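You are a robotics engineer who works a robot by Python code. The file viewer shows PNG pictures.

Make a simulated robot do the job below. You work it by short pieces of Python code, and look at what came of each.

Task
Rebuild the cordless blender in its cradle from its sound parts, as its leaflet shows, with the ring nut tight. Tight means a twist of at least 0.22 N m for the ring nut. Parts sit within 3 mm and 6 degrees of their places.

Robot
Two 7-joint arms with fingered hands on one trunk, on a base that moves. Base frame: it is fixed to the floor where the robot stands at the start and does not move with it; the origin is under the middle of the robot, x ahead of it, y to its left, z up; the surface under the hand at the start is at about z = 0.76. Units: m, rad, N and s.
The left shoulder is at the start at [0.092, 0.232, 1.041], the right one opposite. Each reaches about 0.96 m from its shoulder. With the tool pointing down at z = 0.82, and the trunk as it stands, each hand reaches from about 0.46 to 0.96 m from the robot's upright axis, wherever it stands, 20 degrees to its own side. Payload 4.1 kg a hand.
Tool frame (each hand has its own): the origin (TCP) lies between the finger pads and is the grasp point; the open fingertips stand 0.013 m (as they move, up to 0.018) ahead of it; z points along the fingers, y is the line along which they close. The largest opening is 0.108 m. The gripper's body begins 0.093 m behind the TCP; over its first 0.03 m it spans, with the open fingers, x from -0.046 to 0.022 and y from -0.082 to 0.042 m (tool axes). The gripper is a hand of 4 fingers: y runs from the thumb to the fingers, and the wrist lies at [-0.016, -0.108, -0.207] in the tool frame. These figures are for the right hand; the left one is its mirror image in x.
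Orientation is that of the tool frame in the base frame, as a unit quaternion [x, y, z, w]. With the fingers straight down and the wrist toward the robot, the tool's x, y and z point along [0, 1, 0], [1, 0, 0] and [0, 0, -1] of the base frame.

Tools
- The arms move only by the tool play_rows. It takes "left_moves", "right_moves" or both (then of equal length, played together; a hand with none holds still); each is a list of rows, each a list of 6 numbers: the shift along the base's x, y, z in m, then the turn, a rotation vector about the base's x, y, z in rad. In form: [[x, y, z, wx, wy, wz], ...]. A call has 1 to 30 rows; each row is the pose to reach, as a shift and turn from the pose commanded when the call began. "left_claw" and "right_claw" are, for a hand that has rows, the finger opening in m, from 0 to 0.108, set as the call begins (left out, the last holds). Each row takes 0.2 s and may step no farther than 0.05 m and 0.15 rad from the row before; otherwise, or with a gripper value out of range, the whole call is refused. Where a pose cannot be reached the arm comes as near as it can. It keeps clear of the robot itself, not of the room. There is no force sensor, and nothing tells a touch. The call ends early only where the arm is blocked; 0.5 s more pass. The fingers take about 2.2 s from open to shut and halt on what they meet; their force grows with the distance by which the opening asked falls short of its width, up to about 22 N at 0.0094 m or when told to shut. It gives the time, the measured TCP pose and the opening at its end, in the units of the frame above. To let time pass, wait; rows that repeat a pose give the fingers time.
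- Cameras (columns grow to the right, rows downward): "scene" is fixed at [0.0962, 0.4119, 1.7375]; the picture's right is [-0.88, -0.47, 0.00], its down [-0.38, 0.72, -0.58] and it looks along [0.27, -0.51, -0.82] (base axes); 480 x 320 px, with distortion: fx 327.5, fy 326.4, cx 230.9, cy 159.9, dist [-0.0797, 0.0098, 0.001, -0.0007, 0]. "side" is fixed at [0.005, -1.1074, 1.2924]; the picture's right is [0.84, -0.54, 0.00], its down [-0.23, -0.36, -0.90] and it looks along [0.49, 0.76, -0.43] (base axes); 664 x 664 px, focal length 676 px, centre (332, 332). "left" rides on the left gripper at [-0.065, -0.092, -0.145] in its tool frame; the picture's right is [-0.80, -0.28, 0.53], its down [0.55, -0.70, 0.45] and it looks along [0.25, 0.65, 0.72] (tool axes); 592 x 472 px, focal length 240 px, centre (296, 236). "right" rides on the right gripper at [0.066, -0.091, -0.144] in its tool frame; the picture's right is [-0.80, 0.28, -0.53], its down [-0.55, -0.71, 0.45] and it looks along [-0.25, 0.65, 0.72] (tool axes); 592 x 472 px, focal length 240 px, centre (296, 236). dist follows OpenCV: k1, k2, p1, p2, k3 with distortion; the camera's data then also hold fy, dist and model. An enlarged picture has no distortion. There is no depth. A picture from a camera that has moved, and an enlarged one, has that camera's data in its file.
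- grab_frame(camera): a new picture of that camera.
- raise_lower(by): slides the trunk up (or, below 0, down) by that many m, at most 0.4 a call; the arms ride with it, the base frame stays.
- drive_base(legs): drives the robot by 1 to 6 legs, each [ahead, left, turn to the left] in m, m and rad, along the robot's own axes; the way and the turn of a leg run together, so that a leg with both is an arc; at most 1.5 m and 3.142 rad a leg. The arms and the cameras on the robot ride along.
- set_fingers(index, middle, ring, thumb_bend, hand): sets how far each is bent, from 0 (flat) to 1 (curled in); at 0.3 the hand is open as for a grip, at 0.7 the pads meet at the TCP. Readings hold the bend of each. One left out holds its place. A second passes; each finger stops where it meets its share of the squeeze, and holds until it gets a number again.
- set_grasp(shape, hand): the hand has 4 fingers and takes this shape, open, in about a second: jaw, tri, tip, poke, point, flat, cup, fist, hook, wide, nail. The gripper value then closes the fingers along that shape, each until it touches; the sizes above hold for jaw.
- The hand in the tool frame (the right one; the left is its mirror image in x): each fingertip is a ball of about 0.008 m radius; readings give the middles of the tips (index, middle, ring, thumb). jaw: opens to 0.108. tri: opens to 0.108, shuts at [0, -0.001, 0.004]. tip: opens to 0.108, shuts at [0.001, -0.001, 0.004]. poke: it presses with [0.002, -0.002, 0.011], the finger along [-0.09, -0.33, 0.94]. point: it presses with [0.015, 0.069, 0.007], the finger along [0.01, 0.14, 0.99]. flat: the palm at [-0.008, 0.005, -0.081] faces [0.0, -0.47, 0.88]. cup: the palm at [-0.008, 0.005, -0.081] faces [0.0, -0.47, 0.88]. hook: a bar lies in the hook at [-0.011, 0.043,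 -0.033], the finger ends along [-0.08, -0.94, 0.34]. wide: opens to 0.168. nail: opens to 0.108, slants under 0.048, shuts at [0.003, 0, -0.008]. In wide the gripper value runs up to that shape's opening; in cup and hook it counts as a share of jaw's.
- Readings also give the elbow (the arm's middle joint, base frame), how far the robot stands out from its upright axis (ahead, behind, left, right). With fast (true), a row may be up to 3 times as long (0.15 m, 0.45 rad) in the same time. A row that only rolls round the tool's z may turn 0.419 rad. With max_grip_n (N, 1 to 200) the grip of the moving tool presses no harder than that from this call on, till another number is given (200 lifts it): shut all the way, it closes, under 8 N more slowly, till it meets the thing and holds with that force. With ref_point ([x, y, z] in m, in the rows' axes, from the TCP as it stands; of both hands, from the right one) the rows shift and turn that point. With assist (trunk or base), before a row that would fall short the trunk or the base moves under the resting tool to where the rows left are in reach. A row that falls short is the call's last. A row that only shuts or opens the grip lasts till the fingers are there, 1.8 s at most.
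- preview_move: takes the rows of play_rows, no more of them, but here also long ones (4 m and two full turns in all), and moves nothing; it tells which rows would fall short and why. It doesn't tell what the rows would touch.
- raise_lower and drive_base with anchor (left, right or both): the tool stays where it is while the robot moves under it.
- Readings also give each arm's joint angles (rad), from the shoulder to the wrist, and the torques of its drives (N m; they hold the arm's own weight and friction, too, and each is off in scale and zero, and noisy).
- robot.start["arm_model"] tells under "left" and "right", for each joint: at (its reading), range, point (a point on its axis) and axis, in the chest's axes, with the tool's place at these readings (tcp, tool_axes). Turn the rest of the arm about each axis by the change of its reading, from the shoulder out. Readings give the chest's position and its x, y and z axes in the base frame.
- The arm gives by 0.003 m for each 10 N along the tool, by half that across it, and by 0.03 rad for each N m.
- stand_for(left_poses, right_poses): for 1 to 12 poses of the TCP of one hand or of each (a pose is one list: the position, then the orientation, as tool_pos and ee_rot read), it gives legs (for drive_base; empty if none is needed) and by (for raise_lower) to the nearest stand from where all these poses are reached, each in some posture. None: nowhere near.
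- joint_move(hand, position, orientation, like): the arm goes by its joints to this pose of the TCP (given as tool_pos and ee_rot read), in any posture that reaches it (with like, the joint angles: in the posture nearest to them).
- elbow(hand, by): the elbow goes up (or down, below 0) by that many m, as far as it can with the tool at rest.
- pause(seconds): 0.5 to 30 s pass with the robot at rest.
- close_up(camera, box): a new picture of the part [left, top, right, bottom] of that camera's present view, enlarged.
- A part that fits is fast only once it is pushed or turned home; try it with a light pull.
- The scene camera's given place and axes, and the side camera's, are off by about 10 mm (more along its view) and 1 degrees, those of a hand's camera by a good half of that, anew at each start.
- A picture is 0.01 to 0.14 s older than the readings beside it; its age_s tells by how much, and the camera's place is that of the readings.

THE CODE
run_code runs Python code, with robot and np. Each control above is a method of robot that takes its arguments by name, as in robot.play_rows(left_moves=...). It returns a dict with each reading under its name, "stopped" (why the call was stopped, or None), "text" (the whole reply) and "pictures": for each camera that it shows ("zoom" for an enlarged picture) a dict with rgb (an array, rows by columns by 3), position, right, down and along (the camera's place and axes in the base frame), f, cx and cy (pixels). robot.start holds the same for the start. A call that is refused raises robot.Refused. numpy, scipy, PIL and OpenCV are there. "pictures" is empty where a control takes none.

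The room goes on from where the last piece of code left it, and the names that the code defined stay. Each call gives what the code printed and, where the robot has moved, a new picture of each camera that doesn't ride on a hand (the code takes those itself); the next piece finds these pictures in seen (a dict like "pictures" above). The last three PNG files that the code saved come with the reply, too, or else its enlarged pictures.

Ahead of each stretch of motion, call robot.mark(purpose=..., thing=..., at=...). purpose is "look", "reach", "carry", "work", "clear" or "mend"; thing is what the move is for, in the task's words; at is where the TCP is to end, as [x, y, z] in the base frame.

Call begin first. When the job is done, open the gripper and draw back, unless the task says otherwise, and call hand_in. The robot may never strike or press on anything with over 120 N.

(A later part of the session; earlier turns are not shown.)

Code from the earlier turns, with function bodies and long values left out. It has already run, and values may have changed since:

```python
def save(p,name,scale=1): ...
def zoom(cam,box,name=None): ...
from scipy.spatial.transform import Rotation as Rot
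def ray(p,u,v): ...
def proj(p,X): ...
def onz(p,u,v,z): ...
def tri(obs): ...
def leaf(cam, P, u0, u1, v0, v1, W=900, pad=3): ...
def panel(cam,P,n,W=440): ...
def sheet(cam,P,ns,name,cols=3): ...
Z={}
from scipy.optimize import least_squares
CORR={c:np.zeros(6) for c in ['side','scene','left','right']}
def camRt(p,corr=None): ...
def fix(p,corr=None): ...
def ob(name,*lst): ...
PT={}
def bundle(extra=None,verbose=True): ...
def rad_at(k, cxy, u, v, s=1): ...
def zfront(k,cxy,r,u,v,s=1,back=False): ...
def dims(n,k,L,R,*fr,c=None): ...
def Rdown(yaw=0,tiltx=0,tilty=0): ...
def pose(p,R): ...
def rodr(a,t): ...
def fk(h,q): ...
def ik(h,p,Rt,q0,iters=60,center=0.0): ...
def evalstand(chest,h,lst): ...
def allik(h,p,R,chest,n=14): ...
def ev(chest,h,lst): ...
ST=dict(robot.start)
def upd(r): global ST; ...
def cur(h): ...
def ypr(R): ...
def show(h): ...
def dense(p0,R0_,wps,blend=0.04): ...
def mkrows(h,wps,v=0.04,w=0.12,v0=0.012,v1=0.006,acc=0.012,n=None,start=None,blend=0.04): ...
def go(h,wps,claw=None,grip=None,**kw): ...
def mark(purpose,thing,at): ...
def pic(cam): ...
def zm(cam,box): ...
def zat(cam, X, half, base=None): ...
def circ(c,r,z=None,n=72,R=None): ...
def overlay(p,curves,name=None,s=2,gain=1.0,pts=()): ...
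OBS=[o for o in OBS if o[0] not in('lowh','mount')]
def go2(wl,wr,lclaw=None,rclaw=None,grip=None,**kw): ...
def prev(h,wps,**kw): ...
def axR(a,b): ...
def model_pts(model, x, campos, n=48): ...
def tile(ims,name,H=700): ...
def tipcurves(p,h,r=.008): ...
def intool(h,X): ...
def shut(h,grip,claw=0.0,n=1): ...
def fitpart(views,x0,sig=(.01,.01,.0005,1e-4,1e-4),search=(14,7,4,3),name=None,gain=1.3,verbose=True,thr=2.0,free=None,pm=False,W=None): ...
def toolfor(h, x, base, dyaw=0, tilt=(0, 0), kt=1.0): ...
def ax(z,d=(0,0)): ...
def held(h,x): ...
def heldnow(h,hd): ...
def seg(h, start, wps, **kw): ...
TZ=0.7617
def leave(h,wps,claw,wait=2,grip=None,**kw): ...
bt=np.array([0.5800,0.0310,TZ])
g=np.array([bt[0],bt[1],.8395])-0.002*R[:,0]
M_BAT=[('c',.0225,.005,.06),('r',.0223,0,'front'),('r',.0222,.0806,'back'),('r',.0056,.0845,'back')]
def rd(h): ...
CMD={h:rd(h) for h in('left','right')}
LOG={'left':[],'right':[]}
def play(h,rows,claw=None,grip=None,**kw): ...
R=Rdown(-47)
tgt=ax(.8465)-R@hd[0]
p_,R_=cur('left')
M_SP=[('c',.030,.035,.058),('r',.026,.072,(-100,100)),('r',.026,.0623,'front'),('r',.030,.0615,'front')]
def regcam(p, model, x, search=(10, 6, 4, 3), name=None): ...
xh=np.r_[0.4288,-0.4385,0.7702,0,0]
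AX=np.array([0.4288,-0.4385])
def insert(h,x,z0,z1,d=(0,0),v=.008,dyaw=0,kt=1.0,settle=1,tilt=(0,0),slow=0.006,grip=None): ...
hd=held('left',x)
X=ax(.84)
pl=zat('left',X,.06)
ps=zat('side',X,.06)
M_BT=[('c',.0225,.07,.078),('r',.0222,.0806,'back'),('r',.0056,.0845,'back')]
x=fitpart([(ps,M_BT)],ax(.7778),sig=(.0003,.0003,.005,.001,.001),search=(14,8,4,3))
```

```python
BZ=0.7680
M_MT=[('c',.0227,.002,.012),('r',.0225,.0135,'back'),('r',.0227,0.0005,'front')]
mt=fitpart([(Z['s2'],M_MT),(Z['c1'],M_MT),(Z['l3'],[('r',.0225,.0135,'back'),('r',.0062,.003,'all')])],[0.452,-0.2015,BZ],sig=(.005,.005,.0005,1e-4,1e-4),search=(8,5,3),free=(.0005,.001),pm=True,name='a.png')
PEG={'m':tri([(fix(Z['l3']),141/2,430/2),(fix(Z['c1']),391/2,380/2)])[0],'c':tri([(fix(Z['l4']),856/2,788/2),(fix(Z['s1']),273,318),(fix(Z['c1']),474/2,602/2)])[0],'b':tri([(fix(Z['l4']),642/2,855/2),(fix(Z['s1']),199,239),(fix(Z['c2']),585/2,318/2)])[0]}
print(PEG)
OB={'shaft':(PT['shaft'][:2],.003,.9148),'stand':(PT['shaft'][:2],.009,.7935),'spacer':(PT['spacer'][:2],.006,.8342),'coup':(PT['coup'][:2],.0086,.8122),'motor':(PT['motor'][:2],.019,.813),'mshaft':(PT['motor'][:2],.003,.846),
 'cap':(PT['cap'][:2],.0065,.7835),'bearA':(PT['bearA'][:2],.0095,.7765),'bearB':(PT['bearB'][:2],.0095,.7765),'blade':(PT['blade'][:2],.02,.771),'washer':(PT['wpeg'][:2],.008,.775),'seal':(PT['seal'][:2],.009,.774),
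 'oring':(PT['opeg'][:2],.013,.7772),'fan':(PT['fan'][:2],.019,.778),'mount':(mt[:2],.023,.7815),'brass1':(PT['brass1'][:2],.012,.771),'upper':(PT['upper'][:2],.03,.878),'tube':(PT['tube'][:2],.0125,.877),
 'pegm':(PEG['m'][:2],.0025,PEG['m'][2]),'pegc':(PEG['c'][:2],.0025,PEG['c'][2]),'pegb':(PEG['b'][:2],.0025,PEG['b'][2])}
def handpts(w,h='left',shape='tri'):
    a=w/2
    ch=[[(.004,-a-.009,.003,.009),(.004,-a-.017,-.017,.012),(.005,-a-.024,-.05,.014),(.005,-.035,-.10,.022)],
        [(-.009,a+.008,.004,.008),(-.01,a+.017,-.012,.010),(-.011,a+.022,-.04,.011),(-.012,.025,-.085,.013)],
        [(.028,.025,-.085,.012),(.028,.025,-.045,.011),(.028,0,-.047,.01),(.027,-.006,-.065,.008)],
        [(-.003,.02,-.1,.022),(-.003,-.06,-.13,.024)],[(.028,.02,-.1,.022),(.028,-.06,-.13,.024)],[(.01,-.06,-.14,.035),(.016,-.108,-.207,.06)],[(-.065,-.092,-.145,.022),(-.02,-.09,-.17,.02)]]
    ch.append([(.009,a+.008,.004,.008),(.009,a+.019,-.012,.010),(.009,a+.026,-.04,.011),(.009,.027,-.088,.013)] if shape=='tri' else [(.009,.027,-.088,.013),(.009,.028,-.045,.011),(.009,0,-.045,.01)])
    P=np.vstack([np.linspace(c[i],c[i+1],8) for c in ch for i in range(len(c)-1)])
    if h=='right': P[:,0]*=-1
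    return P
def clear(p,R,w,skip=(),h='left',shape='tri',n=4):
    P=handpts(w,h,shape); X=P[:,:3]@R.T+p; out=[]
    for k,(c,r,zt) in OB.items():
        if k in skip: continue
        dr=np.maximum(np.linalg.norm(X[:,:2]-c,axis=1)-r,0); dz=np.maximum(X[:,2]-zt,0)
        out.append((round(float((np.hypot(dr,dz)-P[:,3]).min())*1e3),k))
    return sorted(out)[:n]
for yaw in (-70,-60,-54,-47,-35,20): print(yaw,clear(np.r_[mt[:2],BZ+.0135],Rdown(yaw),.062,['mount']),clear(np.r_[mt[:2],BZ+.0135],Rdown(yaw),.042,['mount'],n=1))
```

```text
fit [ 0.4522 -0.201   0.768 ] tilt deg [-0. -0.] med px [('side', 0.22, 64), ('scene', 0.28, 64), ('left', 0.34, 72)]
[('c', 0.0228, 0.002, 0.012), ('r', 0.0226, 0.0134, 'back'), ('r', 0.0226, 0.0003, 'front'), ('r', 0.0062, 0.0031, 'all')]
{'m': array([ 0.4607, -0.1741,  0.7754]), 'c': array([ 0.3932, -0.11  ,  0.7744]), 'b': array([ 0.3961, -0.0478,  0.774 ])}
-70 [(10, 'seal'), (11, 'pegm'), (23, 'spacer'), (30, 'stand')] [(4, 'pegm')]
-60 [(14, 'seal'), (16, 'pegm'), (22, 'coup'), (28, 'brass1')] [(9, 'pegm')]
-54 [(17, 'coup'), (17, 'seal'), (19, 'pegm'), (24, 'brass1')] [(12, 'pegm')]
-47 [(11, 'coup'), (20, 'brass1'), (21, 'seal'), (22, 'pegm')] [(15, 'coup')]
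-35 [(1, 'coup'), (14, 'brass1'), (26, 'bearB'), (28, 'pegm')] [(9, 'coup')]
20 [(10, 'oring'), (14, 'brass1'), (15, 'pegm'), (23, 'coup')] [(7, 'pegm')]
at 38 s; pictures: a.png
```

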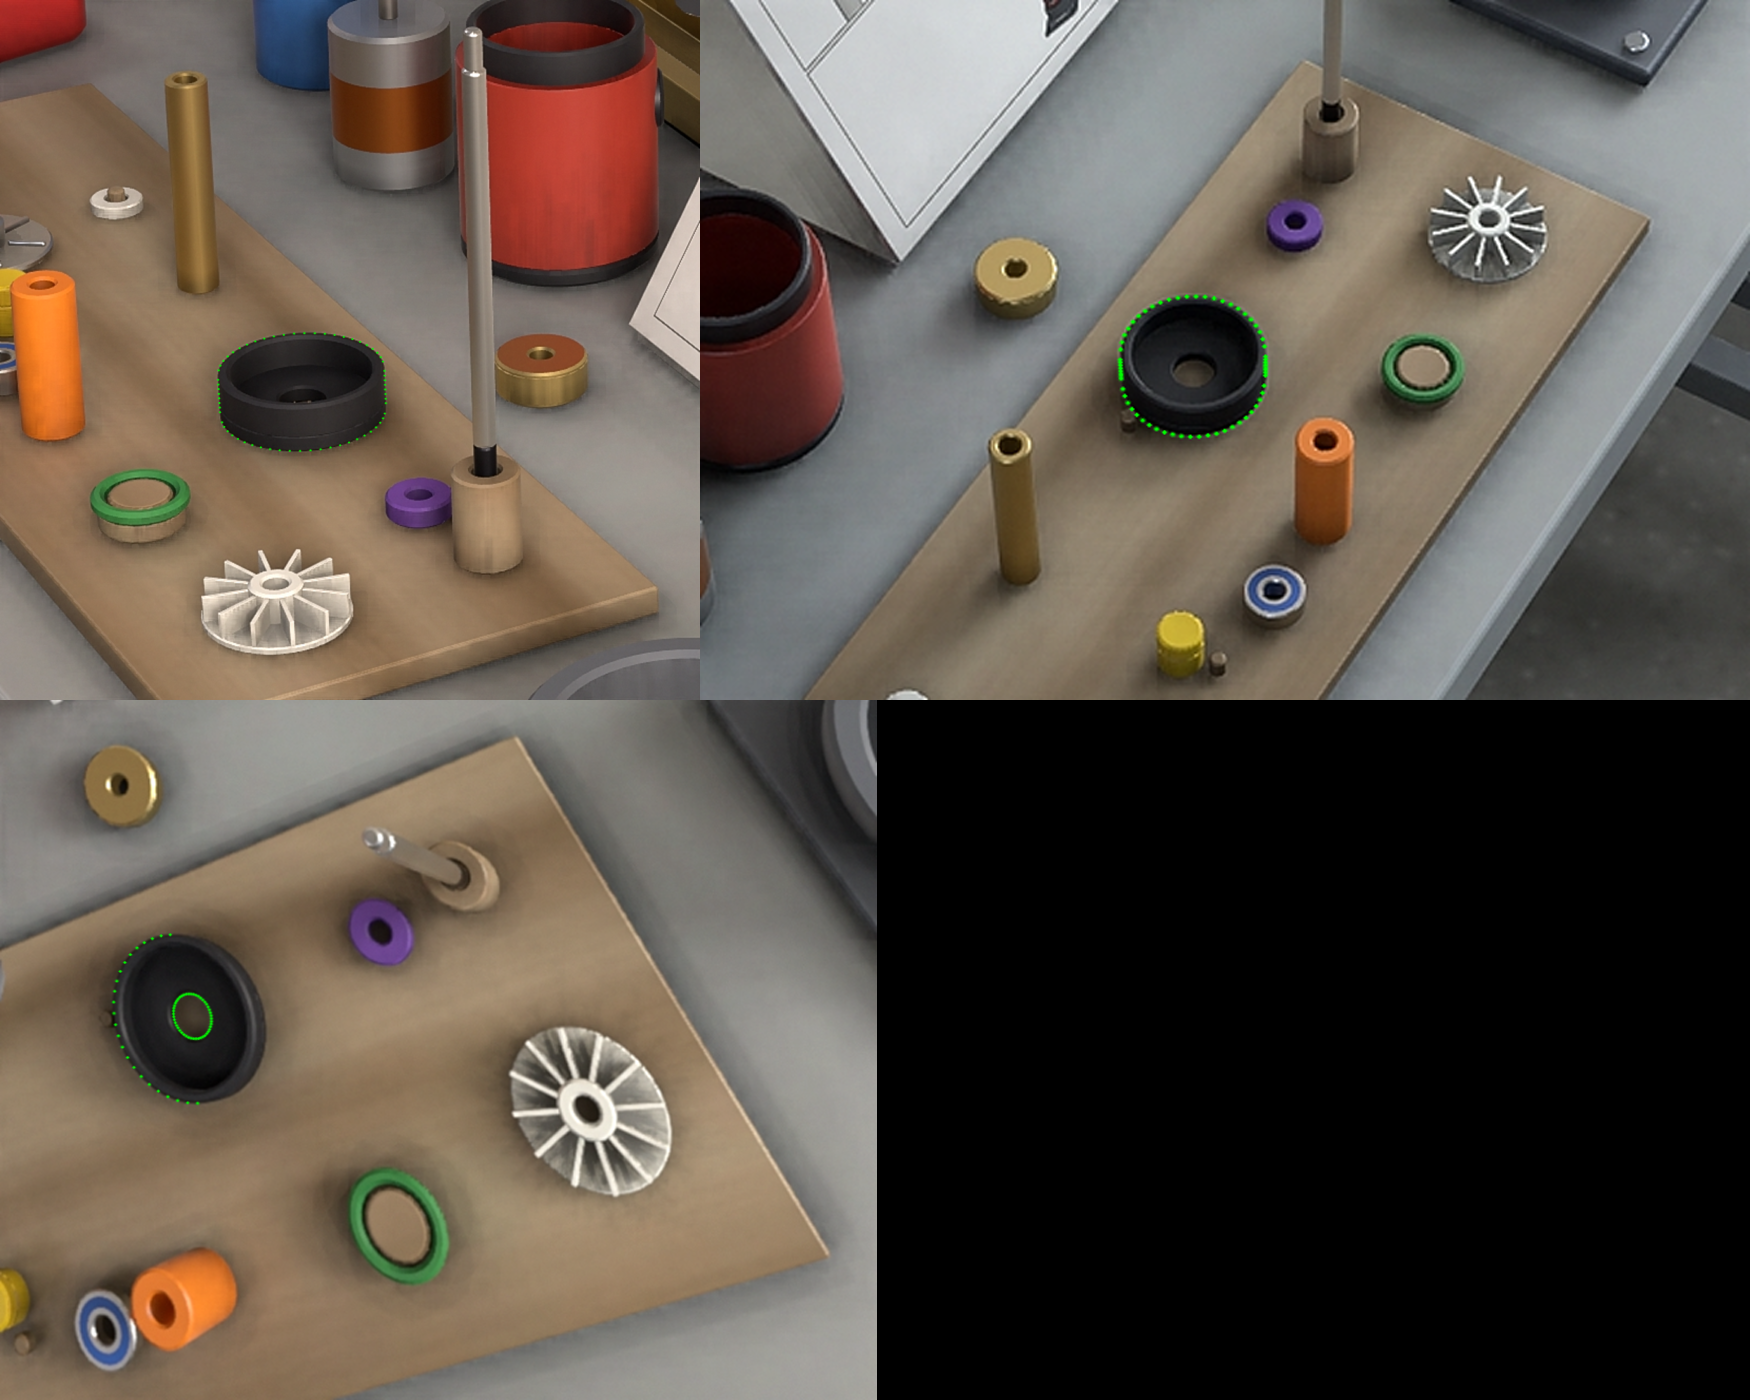

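```python
def pathclear(h,wps,w,skip=(),shape='tri',**kw):
    p0,R0_=cur(h); pts,rs=dense(p0,R0_,wps); best=(999,)
    for p,R in list(zip(pts,rs.as_matrix()))[::6]:
        c=clear(p,R,w,skip,h,shape,1)[0]
        if c[0]<best[0]: best=(c[0],c[1],np.round(p,3))
    print('path clearance',best); return best[0]
p_,R_=cur('left'); R=Rdown(-55)
g=np.r_[mt[:2],BZ+.0135]-0.0015*R[:,0]
wps=[(p_+[0,0,.105],R_,.05),(g+[0,0,.185],R,.06),(g+[0,0,.03],R)]
if pathclear('left',wps,.064,['mount'])>8:
    mark('reach','motor mount',g)
    r=leave('left',wps,.064,v0=.006)
    X=np.r_[mt[:2],BZ+.01]; pl=zat('left',X,.05); ps=zat('side',X,.06)
    x=fitpart([(pl,M_MT),(ps,M_MT)],mt,sig=(.01,.01,.0005,1e-4,1e-4),search=(10,6,4,3),name='a.png'); print(intool('left',x))
    ph=zat('side',ax(.84),.06); xb=fitpart([(ph,M_BT)],ax(.776),sig=(.0003,.0003,.005,.001,.001),search=(14,8,4,3),name='b.png')
```

```text
path clearance (21, 'coup', array([ 0.451, -0.202,  0.814]))
  read-cmd mm [-0.  -0.2  0.8] mrad [ 0.4  3.1 -2.2]
left t 42.6 [ 0.4526 -0.2024  0.8111] ypr [-55.09   0.07  -0.22] w 0.0646 tri q [ 1.07  0.83 -1.19  1.93  1.05 -0.92  0.4 ] elb [0.2139, 0.1862, 1.0286]
fit [ 0.4523 -0.2008  0.7678] tilt deg [-0. -0.] med px [('left', 1.52, 60), ('side', 0.36, 64)]
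[ 0.0009 -0.0014  0.0433]
fit [ 0.4283 -0.4382  0.7758] tilt deg [-0.02  0.01] med px [('side', 1.05, 60)]
at 43 s; pictures: scene, side, a.png, b.png
```

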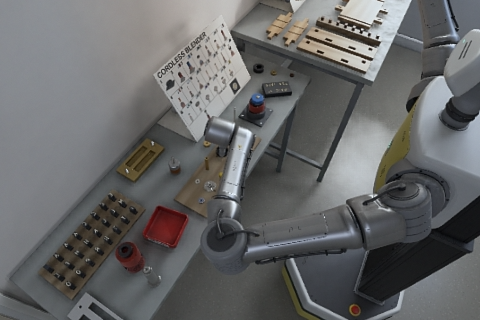

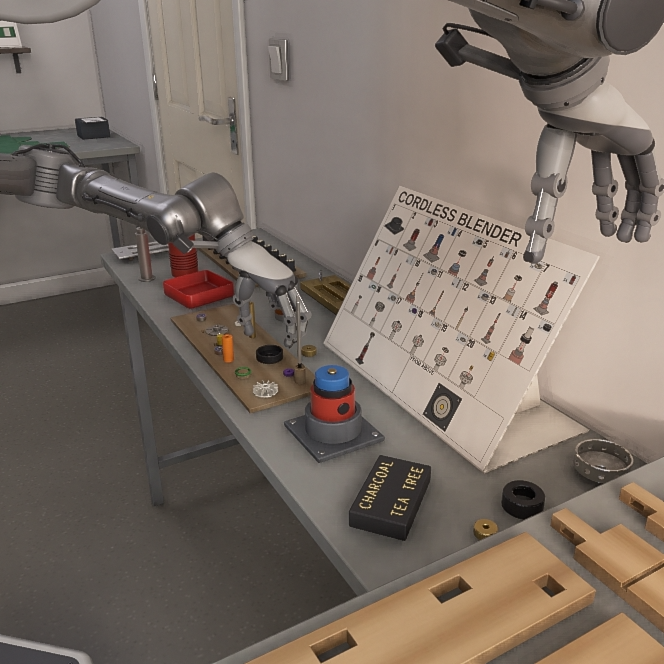

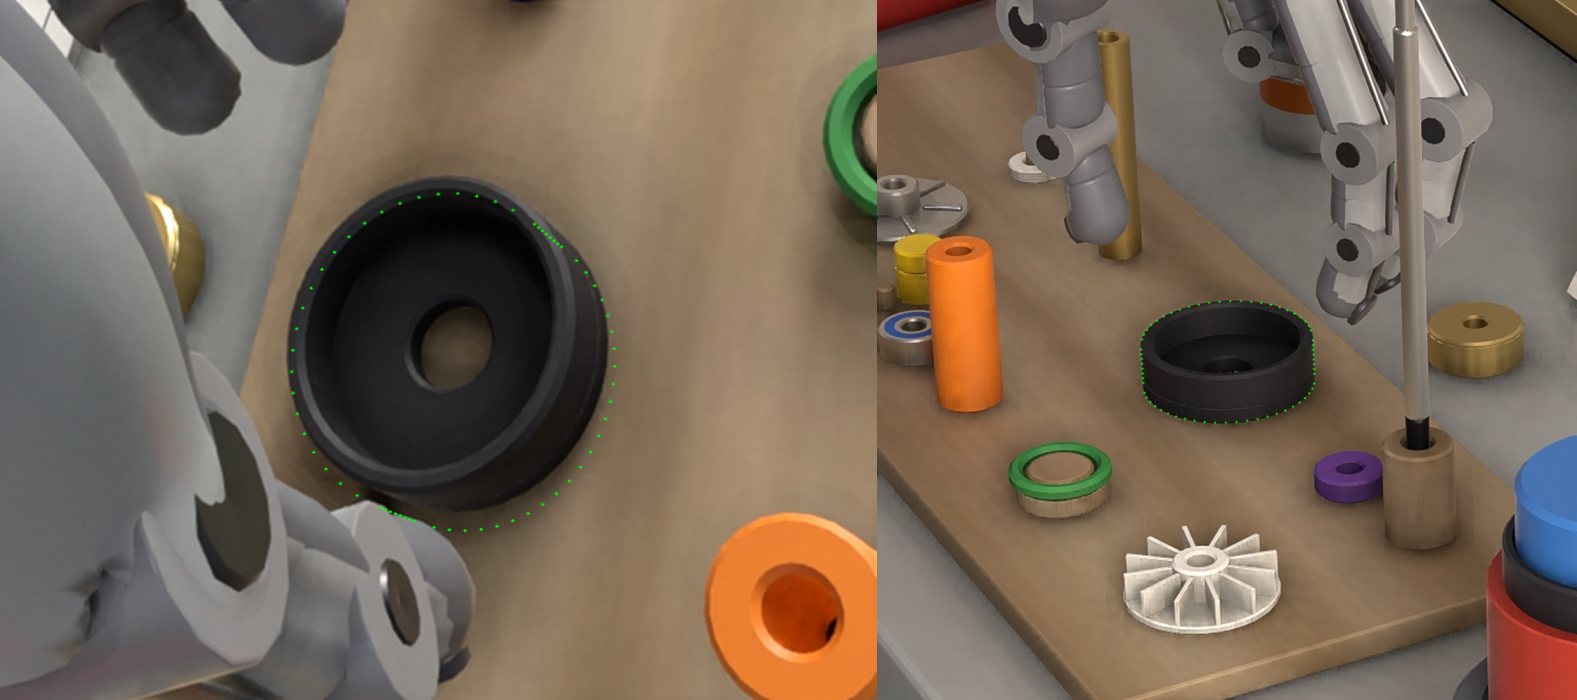

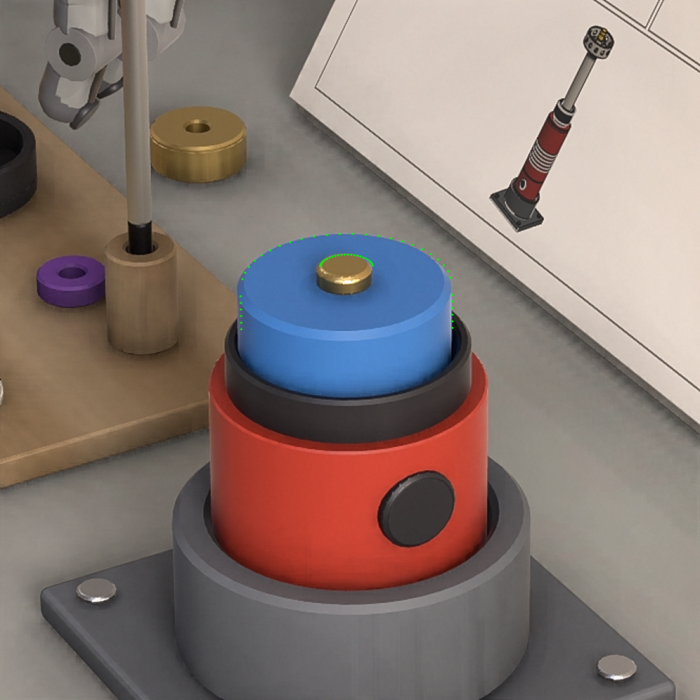

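```python
Z['l10']=zm('left',[255,150,520,400]); overlay(Z['l10'],[circ(mt[:3]+[0,0,.0031],.0062)],'a.png',pts=[PT[n] for n in ['coup','opeg','seal','fan','bd1','bd2','scrA','scrD','bearB','brass1']])
pl_mt=pl
p_,R_=cur('left'); print(p_,CMD['left'][0])
tile([overlay(ps,tipcurves(ps,'left')),overlay(pl,tipcurves(pl,'left'))],'b.png')
```

```text
[ 0.4526 -0.2024  0.8111] [ 0.4526 -0.2022  0.8103]
at 43 s; pictures: a.png, b.png
```

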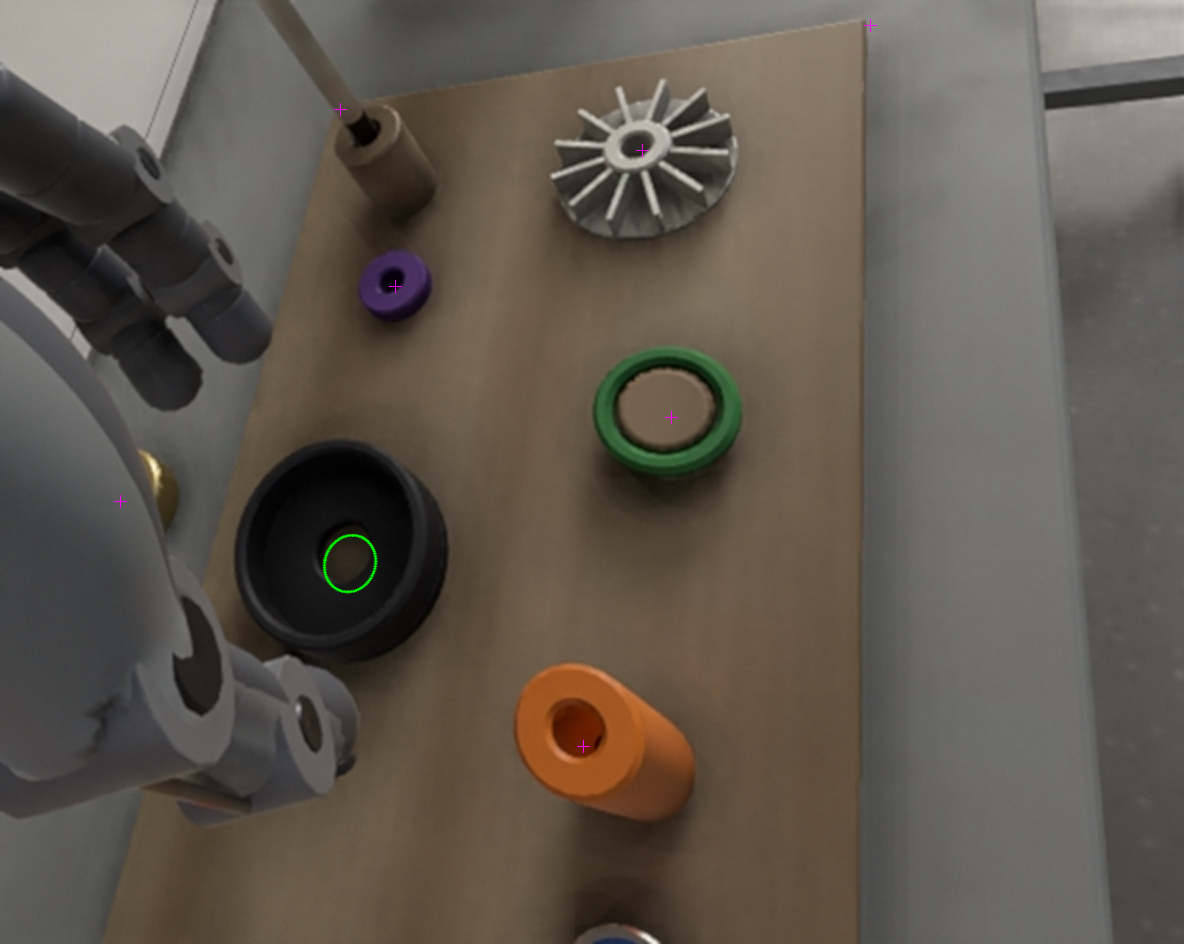

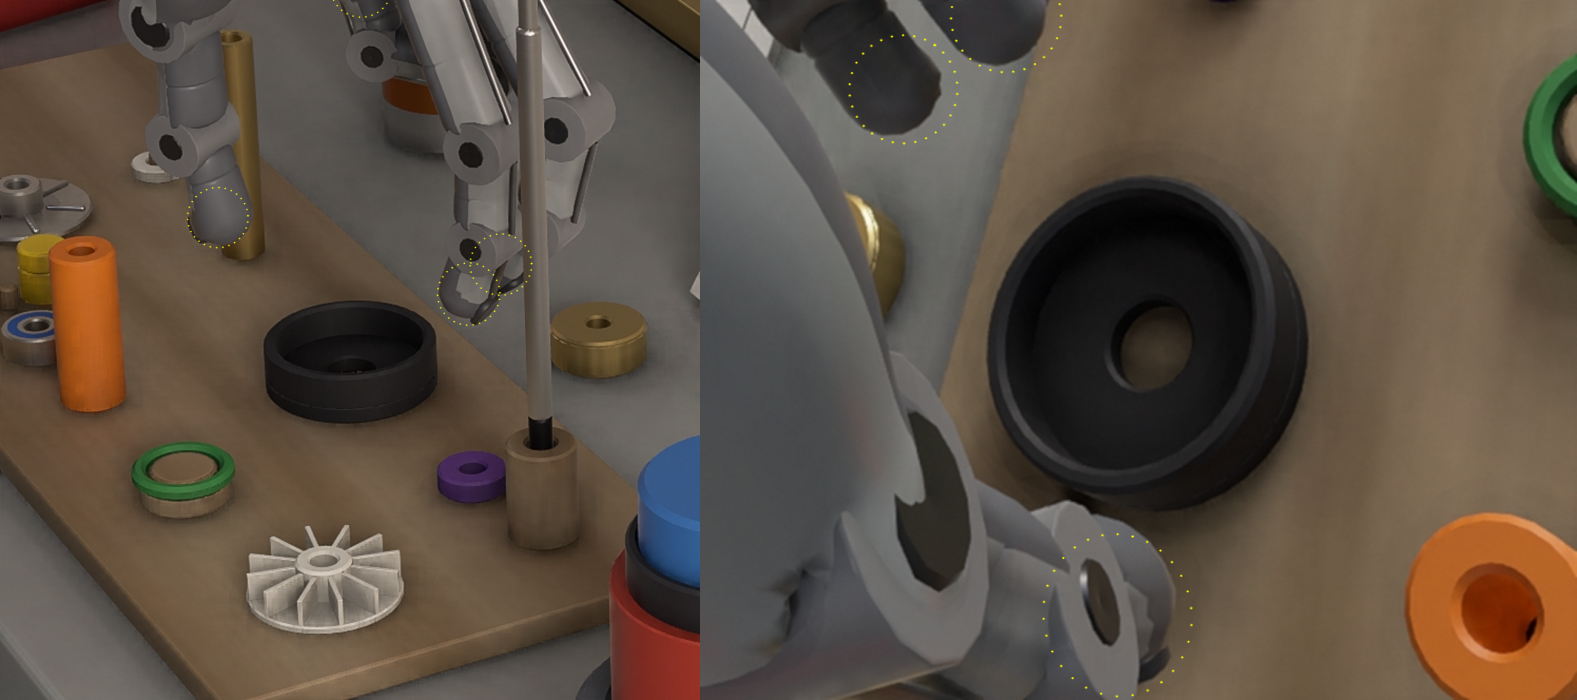

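```python
ob('coup',('l10',576,730)); ob('opeg',('l10',664,407)); ob('seal',('l10',392,281)); ob('fan',('l10',637,145)); ob('bd2',('l10',863,20))
OBS=[o for o in OBS if o[0]!='lowh']
def bundle(sp=.0005,sr=.0015,verbose=True):
    names=sorted({o[0] for o in OBS}); cams=['side','scene','left','right']
    poses=sorted({Z[o[1]]['pose'] for o in OBS if Z[o[1]]['cam'] in('left','right')})
    for n in names:
        if n not in PT: PT[n]=tri([(fix(Z[k]),u,v) for m,k,u,v in OBS if m==n])[0]
    keys=sorted({o[1] for o in OBS})
    grp={k:([names.index(o[0]) for o in OBS if o[1]==k],np.array([[o[2],o[3]] for o in OBS if o[1]==k])) for k in keys}
    x0=np.concatenate([CORR[c] for c in cams]+[np.zeros(6*len(poses))]+[PT[n] for n in names]); n0=24+6*len(poses)
    def res(x,det=False):
        P=x[n0:].reshape(-1,3); r=[];D={}
        for k in keys:
            p=Z[k]; c=x[6*cams.index(p['cam']):][:6]
            if p['pose'] in poses:
                e=x[24+6*poses.index(p['pose']):][:6]; c=c+np.r_[e[:3]+np.cross(e[3:],[0,0,-.18]),e[3:]]
            e=proj(fix(p,c),P[grp[k][0]])-grp[k][1]; D[k]=e; r.append(e.ravel()/0.6)
        K=[]
        for p,X,uv,smm in KN:
            c=x[6*cams.index(p['cam']):][:6]; q=fix(p,c); e=(proj(q,X)-uv)*np.linalg.norm(X-q['position'])/q['f']*1e3; K.append(e); r.append(e/smm)
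        if det: return D,K
        for i,c in enumerate(cams): r.append(x[6*i:6*i+6]/(np.array([.006,.006,.01,.01,.01,.01])*(1 if i<2 else .6)))
        for i in range(len(poses)): r.append(x[24+6*i:30+6*i]/np.array([sp]*3+[sr]*3))
        g=lambda n:P[names.index(n)]
        for grpn in (['scrA','scrB','scrC','scrD'],['bd1','bd2','bd3','bd4'],['bearA','bearB'],['brass1','brass2']):
            z=np.array([g(n)[2] for n in grpn]); r.append((z-z.mean())/.0002)
        return np.concatenate(r)
    s=least_squares(res,x0,loss='soft_l1',f_scale=2.0,x_scale=1e-3)
    for i,c in enumerate(cams): CORR[c]=s.x[6*i:6*i+6]
    for i,n in enumerate(names): PT[n]=s.x[n0+3*i:n0+3*i+3]
    D,K=res(s.x,True)
    for c in cams: print(c,np.round(CORR[c],4))
    for i,p in enumerate(poses): print(p,np.round(s.x[24+6*i:30+6*i]*1e3,2))
    print('known mm',[(k[0]['cam'],np.round(e,1).tolist()) for k,e in zip(KN,K)])
    print('rms',np.sqrt(np.mean(np.concatenate([d.ravel() for d in D.values()])**2)))
p_,R_=rd('left'); ft=np.array(ST['left_fingertips'])@R_.T+p_
k1=700/664;k2=700/472
KN=[(ps,ft[3],np.array([219,214])/k1,1.0),(ps,ft[0],np.array([468,292])/k1,1.0),(pl,ft[1],np.array([892-700,85])/k2,1.0),(pl,ft[3],np.array([1105-700,601])/k2,1.0)]
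R8=Rot.from_quat([0.538,0.843,-0.001,-0.002]).as_matrix(); f8=np.array([[-0.008,0.0507,0.005],[0.0094,0.0503,0.0035]])@R8.T+[0.5686,-0.1329,0.8762]
KN+=[(Z['l5'],f8[0],np.array([284,149])/2,1.0),(Z['l5'],f8[1],np.array([140,243])/2,1.0)]
old=dict(PT); oldC={k:v.copy() for k,v in CORR.items()}
bundle()
for n in ['motor','bearA','coup','fan','shaft','bd1','scrA','scrC','nut','upper']: print(n,PT[n],np.round((PT[n]-old[n])*1e3,1))
```

```text
side [ 0.0045  0.0001 -0.0023  0.002  -0.0091  0.002 ]
scene [-0.      0.0018  0.0016 -0.0051  0.0038 -0.0072]
left [-0.0041  0.0043  0.0081  0.0031  0.0126 -0.0035]
right [ 0.0027 -0.      0.002  -0.0076 -0.0039  0.0065]
left0 [ 0.19 -0.35  0.26  0.6   0.17 -0.11]
left16.6 [-0.06 -0.3   0.59  0.86 -0.21 -1.18]
left4.5 [ 0.33  0.1   0.33 -1.71  0.01 -0.35]
left42.6 [ 0.27  0.51 -0.42  0.21  0.27  0.34]
left8.8 [-0.65  0.08 -0.64  0.11  0.51  1.11]
right0 [ 0.07 -0.29 -0.06  0.25 -0.52  0.12]
right4.5 [-0.02  0.29  0.08 -0.67  0.2   0.24]
known mm [('side', [-0.1, 0.7]), ('side', [0.5, 0.2]), ('left', [0.7, 0.4]), ('left', [0.3, 0.9]), ('left', [-1.8, -0.1]), ('left', [-0.6, -1.2])]
rms 0.3529969385152407
motor [ 0.5588 -0.0558  0.8461] [-0.6 -1.   0.1]
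bearA [0.4149 0.0075 0.7768] [-0.4 -1.   0.2]
coup [ 0.3899 -0.1727  0.8124] [-0.7 -0.9  0.2]
fan [ 0.3949 -0.297   0.7781] [-0.8 -0.7  0.2]
shaft [ 0.4543 -0.2999  0.9149] [-0.9 -0.8  0.1]
bd1 [ 0.483  -0.3359  0.7679] [-0.9 -0.8  0.3]
scrA [ 0.3879 -0.3951  0.77  ] [-0.8 -0.6  0.2]
scrC [ 0.4683 -0.4829  0.77  ] [-1.  -0.6  0.2]
nut [ 0.5343 -0.6905  0.7813] [-1.3 -0.5  0.2]
upper [0.4859 0.2787 0.8779] [-0.2 -1.2  0.2]
at 43 s; pictures: none, as the robot has not moved
```

```python
sh=np.array([-.0009,-.0006,.0002]); AX=AX+sh[:2]; BZ+=.0002; TZ+=.0002
for k in OB: OB[k]=(OB[k][0]+sh[:2],OB[k][1],OB[k][2])
x=fitpart([(pl,M_MT),(ps,M_MT)],mt[:3]+sh,sig=(.01,.01,.0005,1e-4,1e-4),search=(10,6,4,3)); print(intool('left',x))
x1=fitpart([(pl,M_MT)],x,sig=(.01,.01,.0001,1e-4,1e-4),search=(10,6,4,3)); print(intool('left',x1))
mt=(x+x1)/2
g=np.r_[mt[:2],BZ+.0135]-0.0012*R[:,0]+0.0005*R[:,1]
r=go('left',[(g,R)],v=.015,v1=.003)
r=shut('left',10)
X=np.r_[mt[:2],BZ+.01]; pl=zat('left',X,.045); ps=zat('side',X,.05)
x=fitpart([(pl,M_MT),(ps,M_MT)],mt,sig=(.01,.01,.001,.02,.02),search=(10,6,4,3),name='a.png'); print(intool('left',x))
```

```text
fit [ 0.4518 -0.2026  0.7686] tilt deg [-0. -0.] med px [('left', 0.63, 63), ('side', 1.53, 64)]
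[-0.0006 -0.0002  0.0425]
fit [ 0.452  -0.2027  0.7686] tilt deg [ 0. -0.] med px [('left', 0.41, 63)]
[-0.0005 -0.      0.0425]
  read-cmd mm [-0.8 -0.1  1.2] mrad [-2.7  6.3 -1.8]
left t 43.6 [ 0.4504 -0.2036  0.7821] ypr [-54.98  -0.04  -0.25] w 0.0646 tri q [ 1.04  0.81 -1.23  1.91  1.   -0.87  0.41] elb [0.2118, 0.1819, 1.0164]
  read-cmd mm [-0.8  0.1  1.3] mrad [-2.1  4.4 -1.8]
left t 45.1 [ 0.4504 -0.2034  0.7822] ypr [-54.98  -0.07  -0.14] w 0.0391 tri q [ 1.04  0.82 -1.23  1.91  1.   -0.87  0.41] elb [0.2118, 0.1819, 1.0164]
[[-0.0094, 0.0253, 0.004], [0.0091, 0.0262, 0.0045], [0.0274, -0.0082, -0.0615], [0.0014, -0.0305, 0.0029]] [0.57, 0.56, 0.96, 0.55]
fit [ 0.4516 -0.2025  0.7688] tilt deg [ 0.26 -0.21] med px [('left', 1.11, 53), ('side', 1.42, 62)]
[ 0.0015 -0.0001  0.0134]
at 45 s; pictures: scene, side, a.png
```

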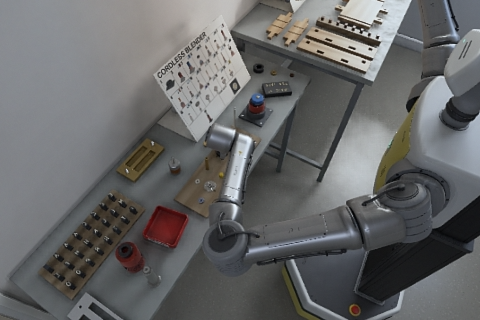

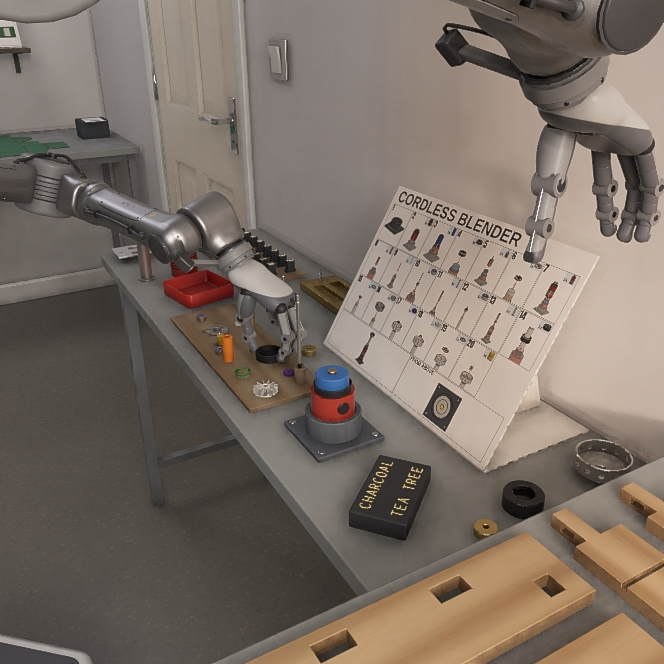

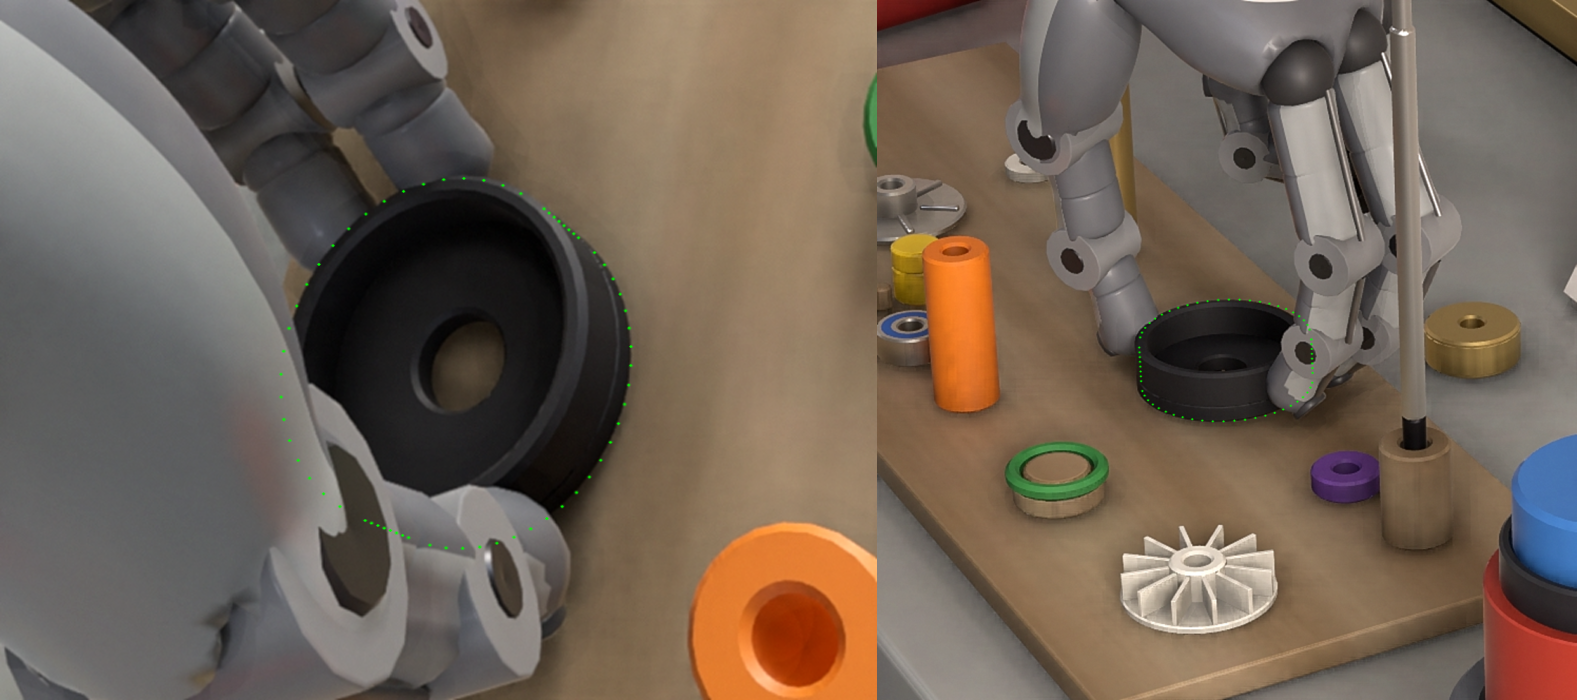

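```python
hd=held('left',x); R=Rdown(-50); p_,R_=cur('left')
tgt=ax(.865)-R@hd[0]
wps=[(p_+[0,0,.185],R_,.06),(tgt+[0,0,.085],R,.05),(tgt,R)]
OB.pop('mount')
if pathclear('left',wps,.042,['pegm'])>8:
    mark('carry','motor mount',tgt-[0,0,.008])
    r=go('left',wps,v=.04,v0=.006)
X=ax(.855); pl=zat('left',X,.055); ps=zat('side',X,.05)
xh=np.r_[AX,0.7704,0,0]
M_HS=[('c',.030,.035,.058),('r',.026,.0623,'front'),('r',.030,.0615,'front')]
xh=fitpart([(ps,M_HS)],xh,sig=(.0005,.0005,.001,1e-4,1e-4),search=(6,4,3))
regcam(pl,M_HS+[('c',.039,.005,.027),('r',.039,0,'front')],np.r_[AX,0.7704,0,0])
M_BV=[('c',.0225,.070,.079),('r',.0225,.0790,'front')]
xb=fitpart([(pl,M_BV),(ps,M_BV)],np.r_[AX,.776],sig=(.002,.002,.0005,1e-4,1e-4),search=(8,5,3),name='b.png',free=(.0002,.0005),pm=True)
x=fitpart([(pl,M_MT),(ps,M_MT)],heldnow('left',hd),sig=(.01,.01,.002,.03,.03),search=(14,8,4,3),name='a.png'); print(intool('left',x))
```

```text
path clearance (19, 'seal', array([ 0.45 , -0.203,  0.782]))
  read-cmd mm [0.2 0.4 0.4] mrad [-1.8  2.3  2.4]
left t 48.6 [ 0.4278 -0.4399  0.8774] ypr [-49.76  -0.04   0.11] w 0.0378 tri q [ 1.37  0.35 -1.28  1.71  0.92 -1.1   0.85] elb [0.2884, -0.0134, 1.065]
fit [ 0.4276 -0.4389  0.7704] tilt deg [-0.  0.] med px [('side', 0.4, 85)]
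  cam shift mm [-0.21 -0.07  0.73]
fit [ 0.4272 -0.4381  0.776 ] tilt deg [-0.  0.] med px [('left', 0.67, 35), ('side', 0.42, 36)]
[('c', 0.0226, 0.07, 0.079), ('r', 0.0225, 0.079, 'front')]
fit [ 0.4279 -0.4404  0.864 ] tilt deg [-0.14 -0.6 ] med px [('left', 1.2, 54), ('side', 0.42, 58)]
[-0.0003  0.0004  0.0134]
at 49 s; pictures: scene, side, b.png, a.png
```

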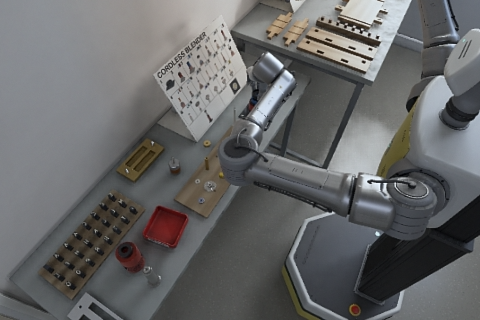

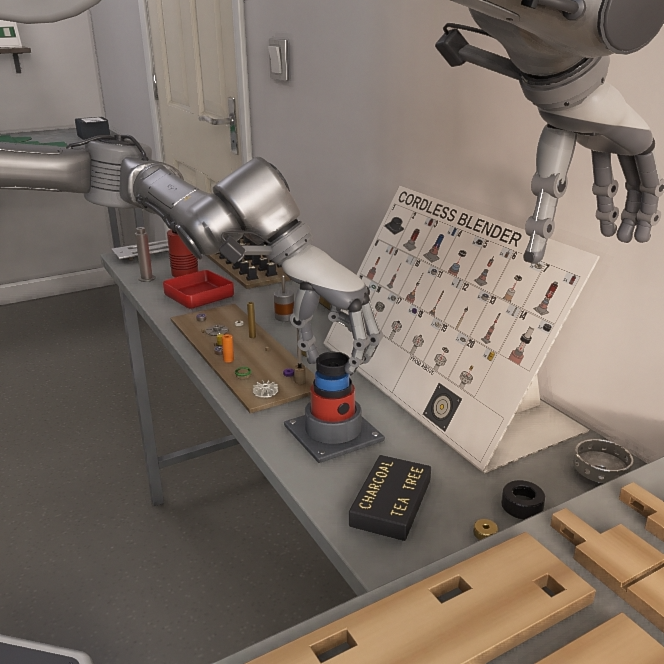

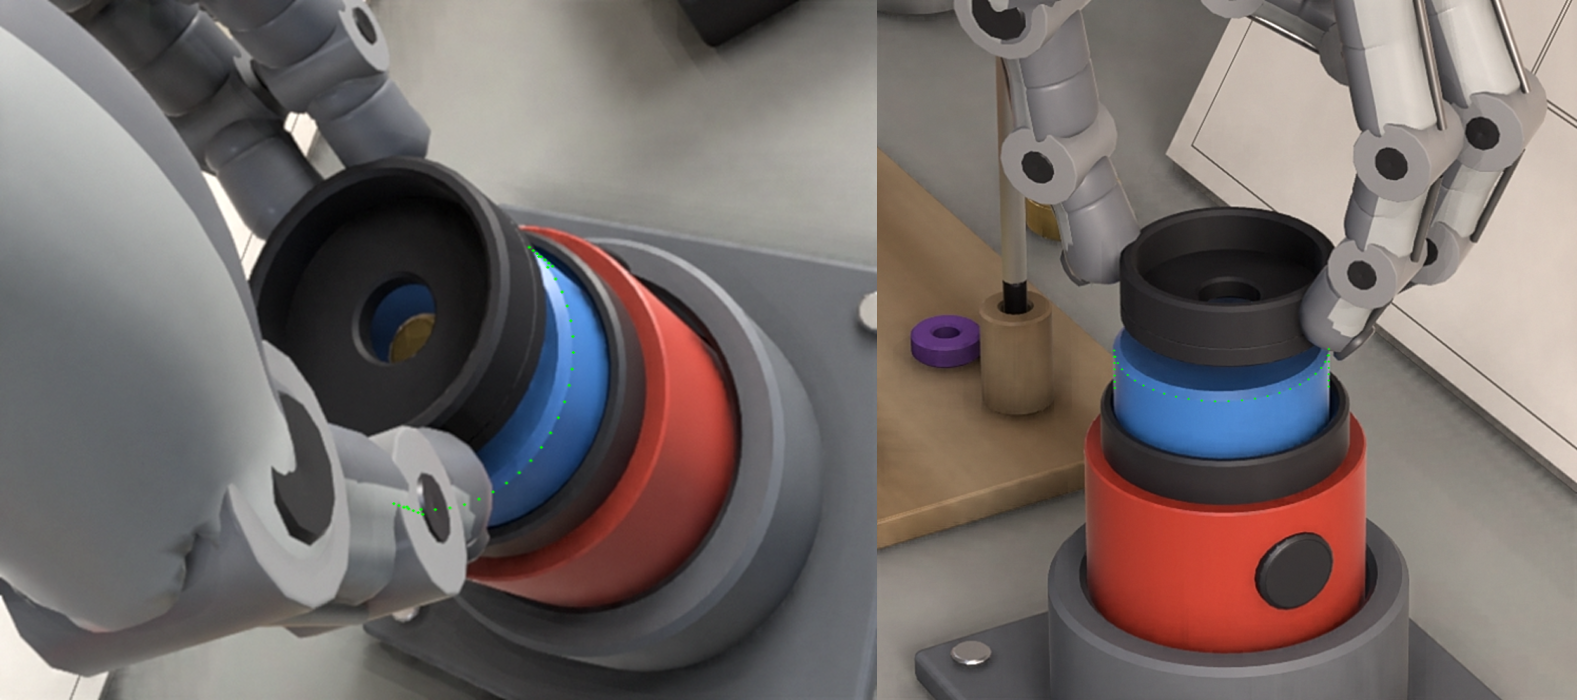

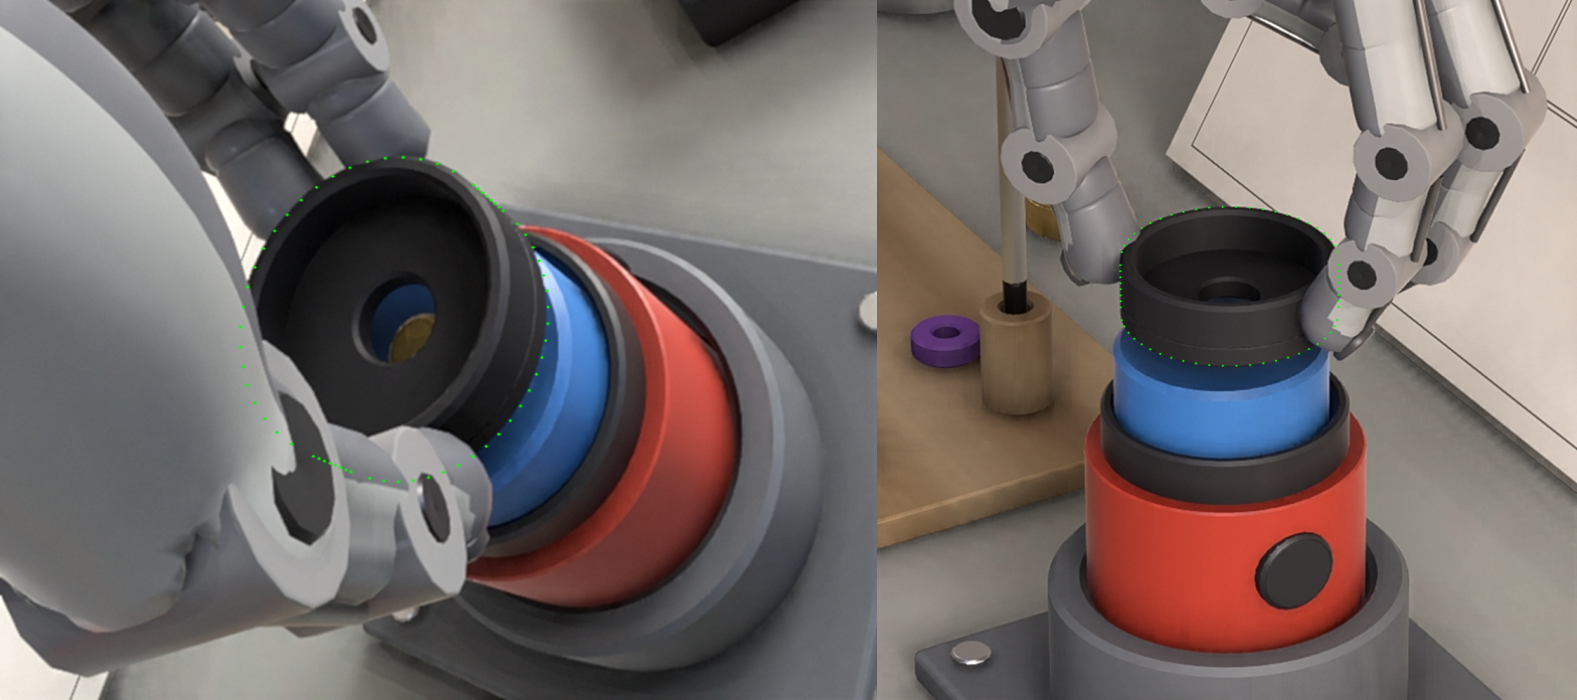

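```python
d=np.array([0.4273,-0.4384])-AX
r=insert('left',x,.8632,.8558,d=d,kt=.7)
X=ax(.855); pl=zat('left',X,.055); ps=zat('side',X,.05)
regcam(pl,M_HS+[('c',.039,.005,.027),('r',.039,0,'front')],np.r_[AX,0.7704,0,0])
x=fitpart([(pl,M_MT),(ps,M_MT)],ax(.8565,d),sig=(.003,.003,.002,.03,.03),search=(10,6,4,3),name='a.png')
```

```text
read-cmd mm [-0.7  0.6  1.5] mrad [-2.  -2.2  0.6]
left t 50.3 [ 0.4264 -0.4376  0.8703] ypr [-49.87  -0.47  -0.05] w 0.0378 tri q [ 1.35  0.36 -1.29  1.72  0.9  -1.09  0.85] elb [0.2857, -0.006, 1.058]
  rows 6 torq [30.11, 9.46, 7.32, 2.97, -1.65, 1.14, -0.44]
  cam shift mm [-0.11 -0.47  0.32]
fit [ 0.4265 -0.4378  0.8567] tilt deg [-0.27 -0.17] med px [('left', 1.24, 56), ('side', 0.37, 57)]
at 50 s; pictures: scene, side, a.png
```

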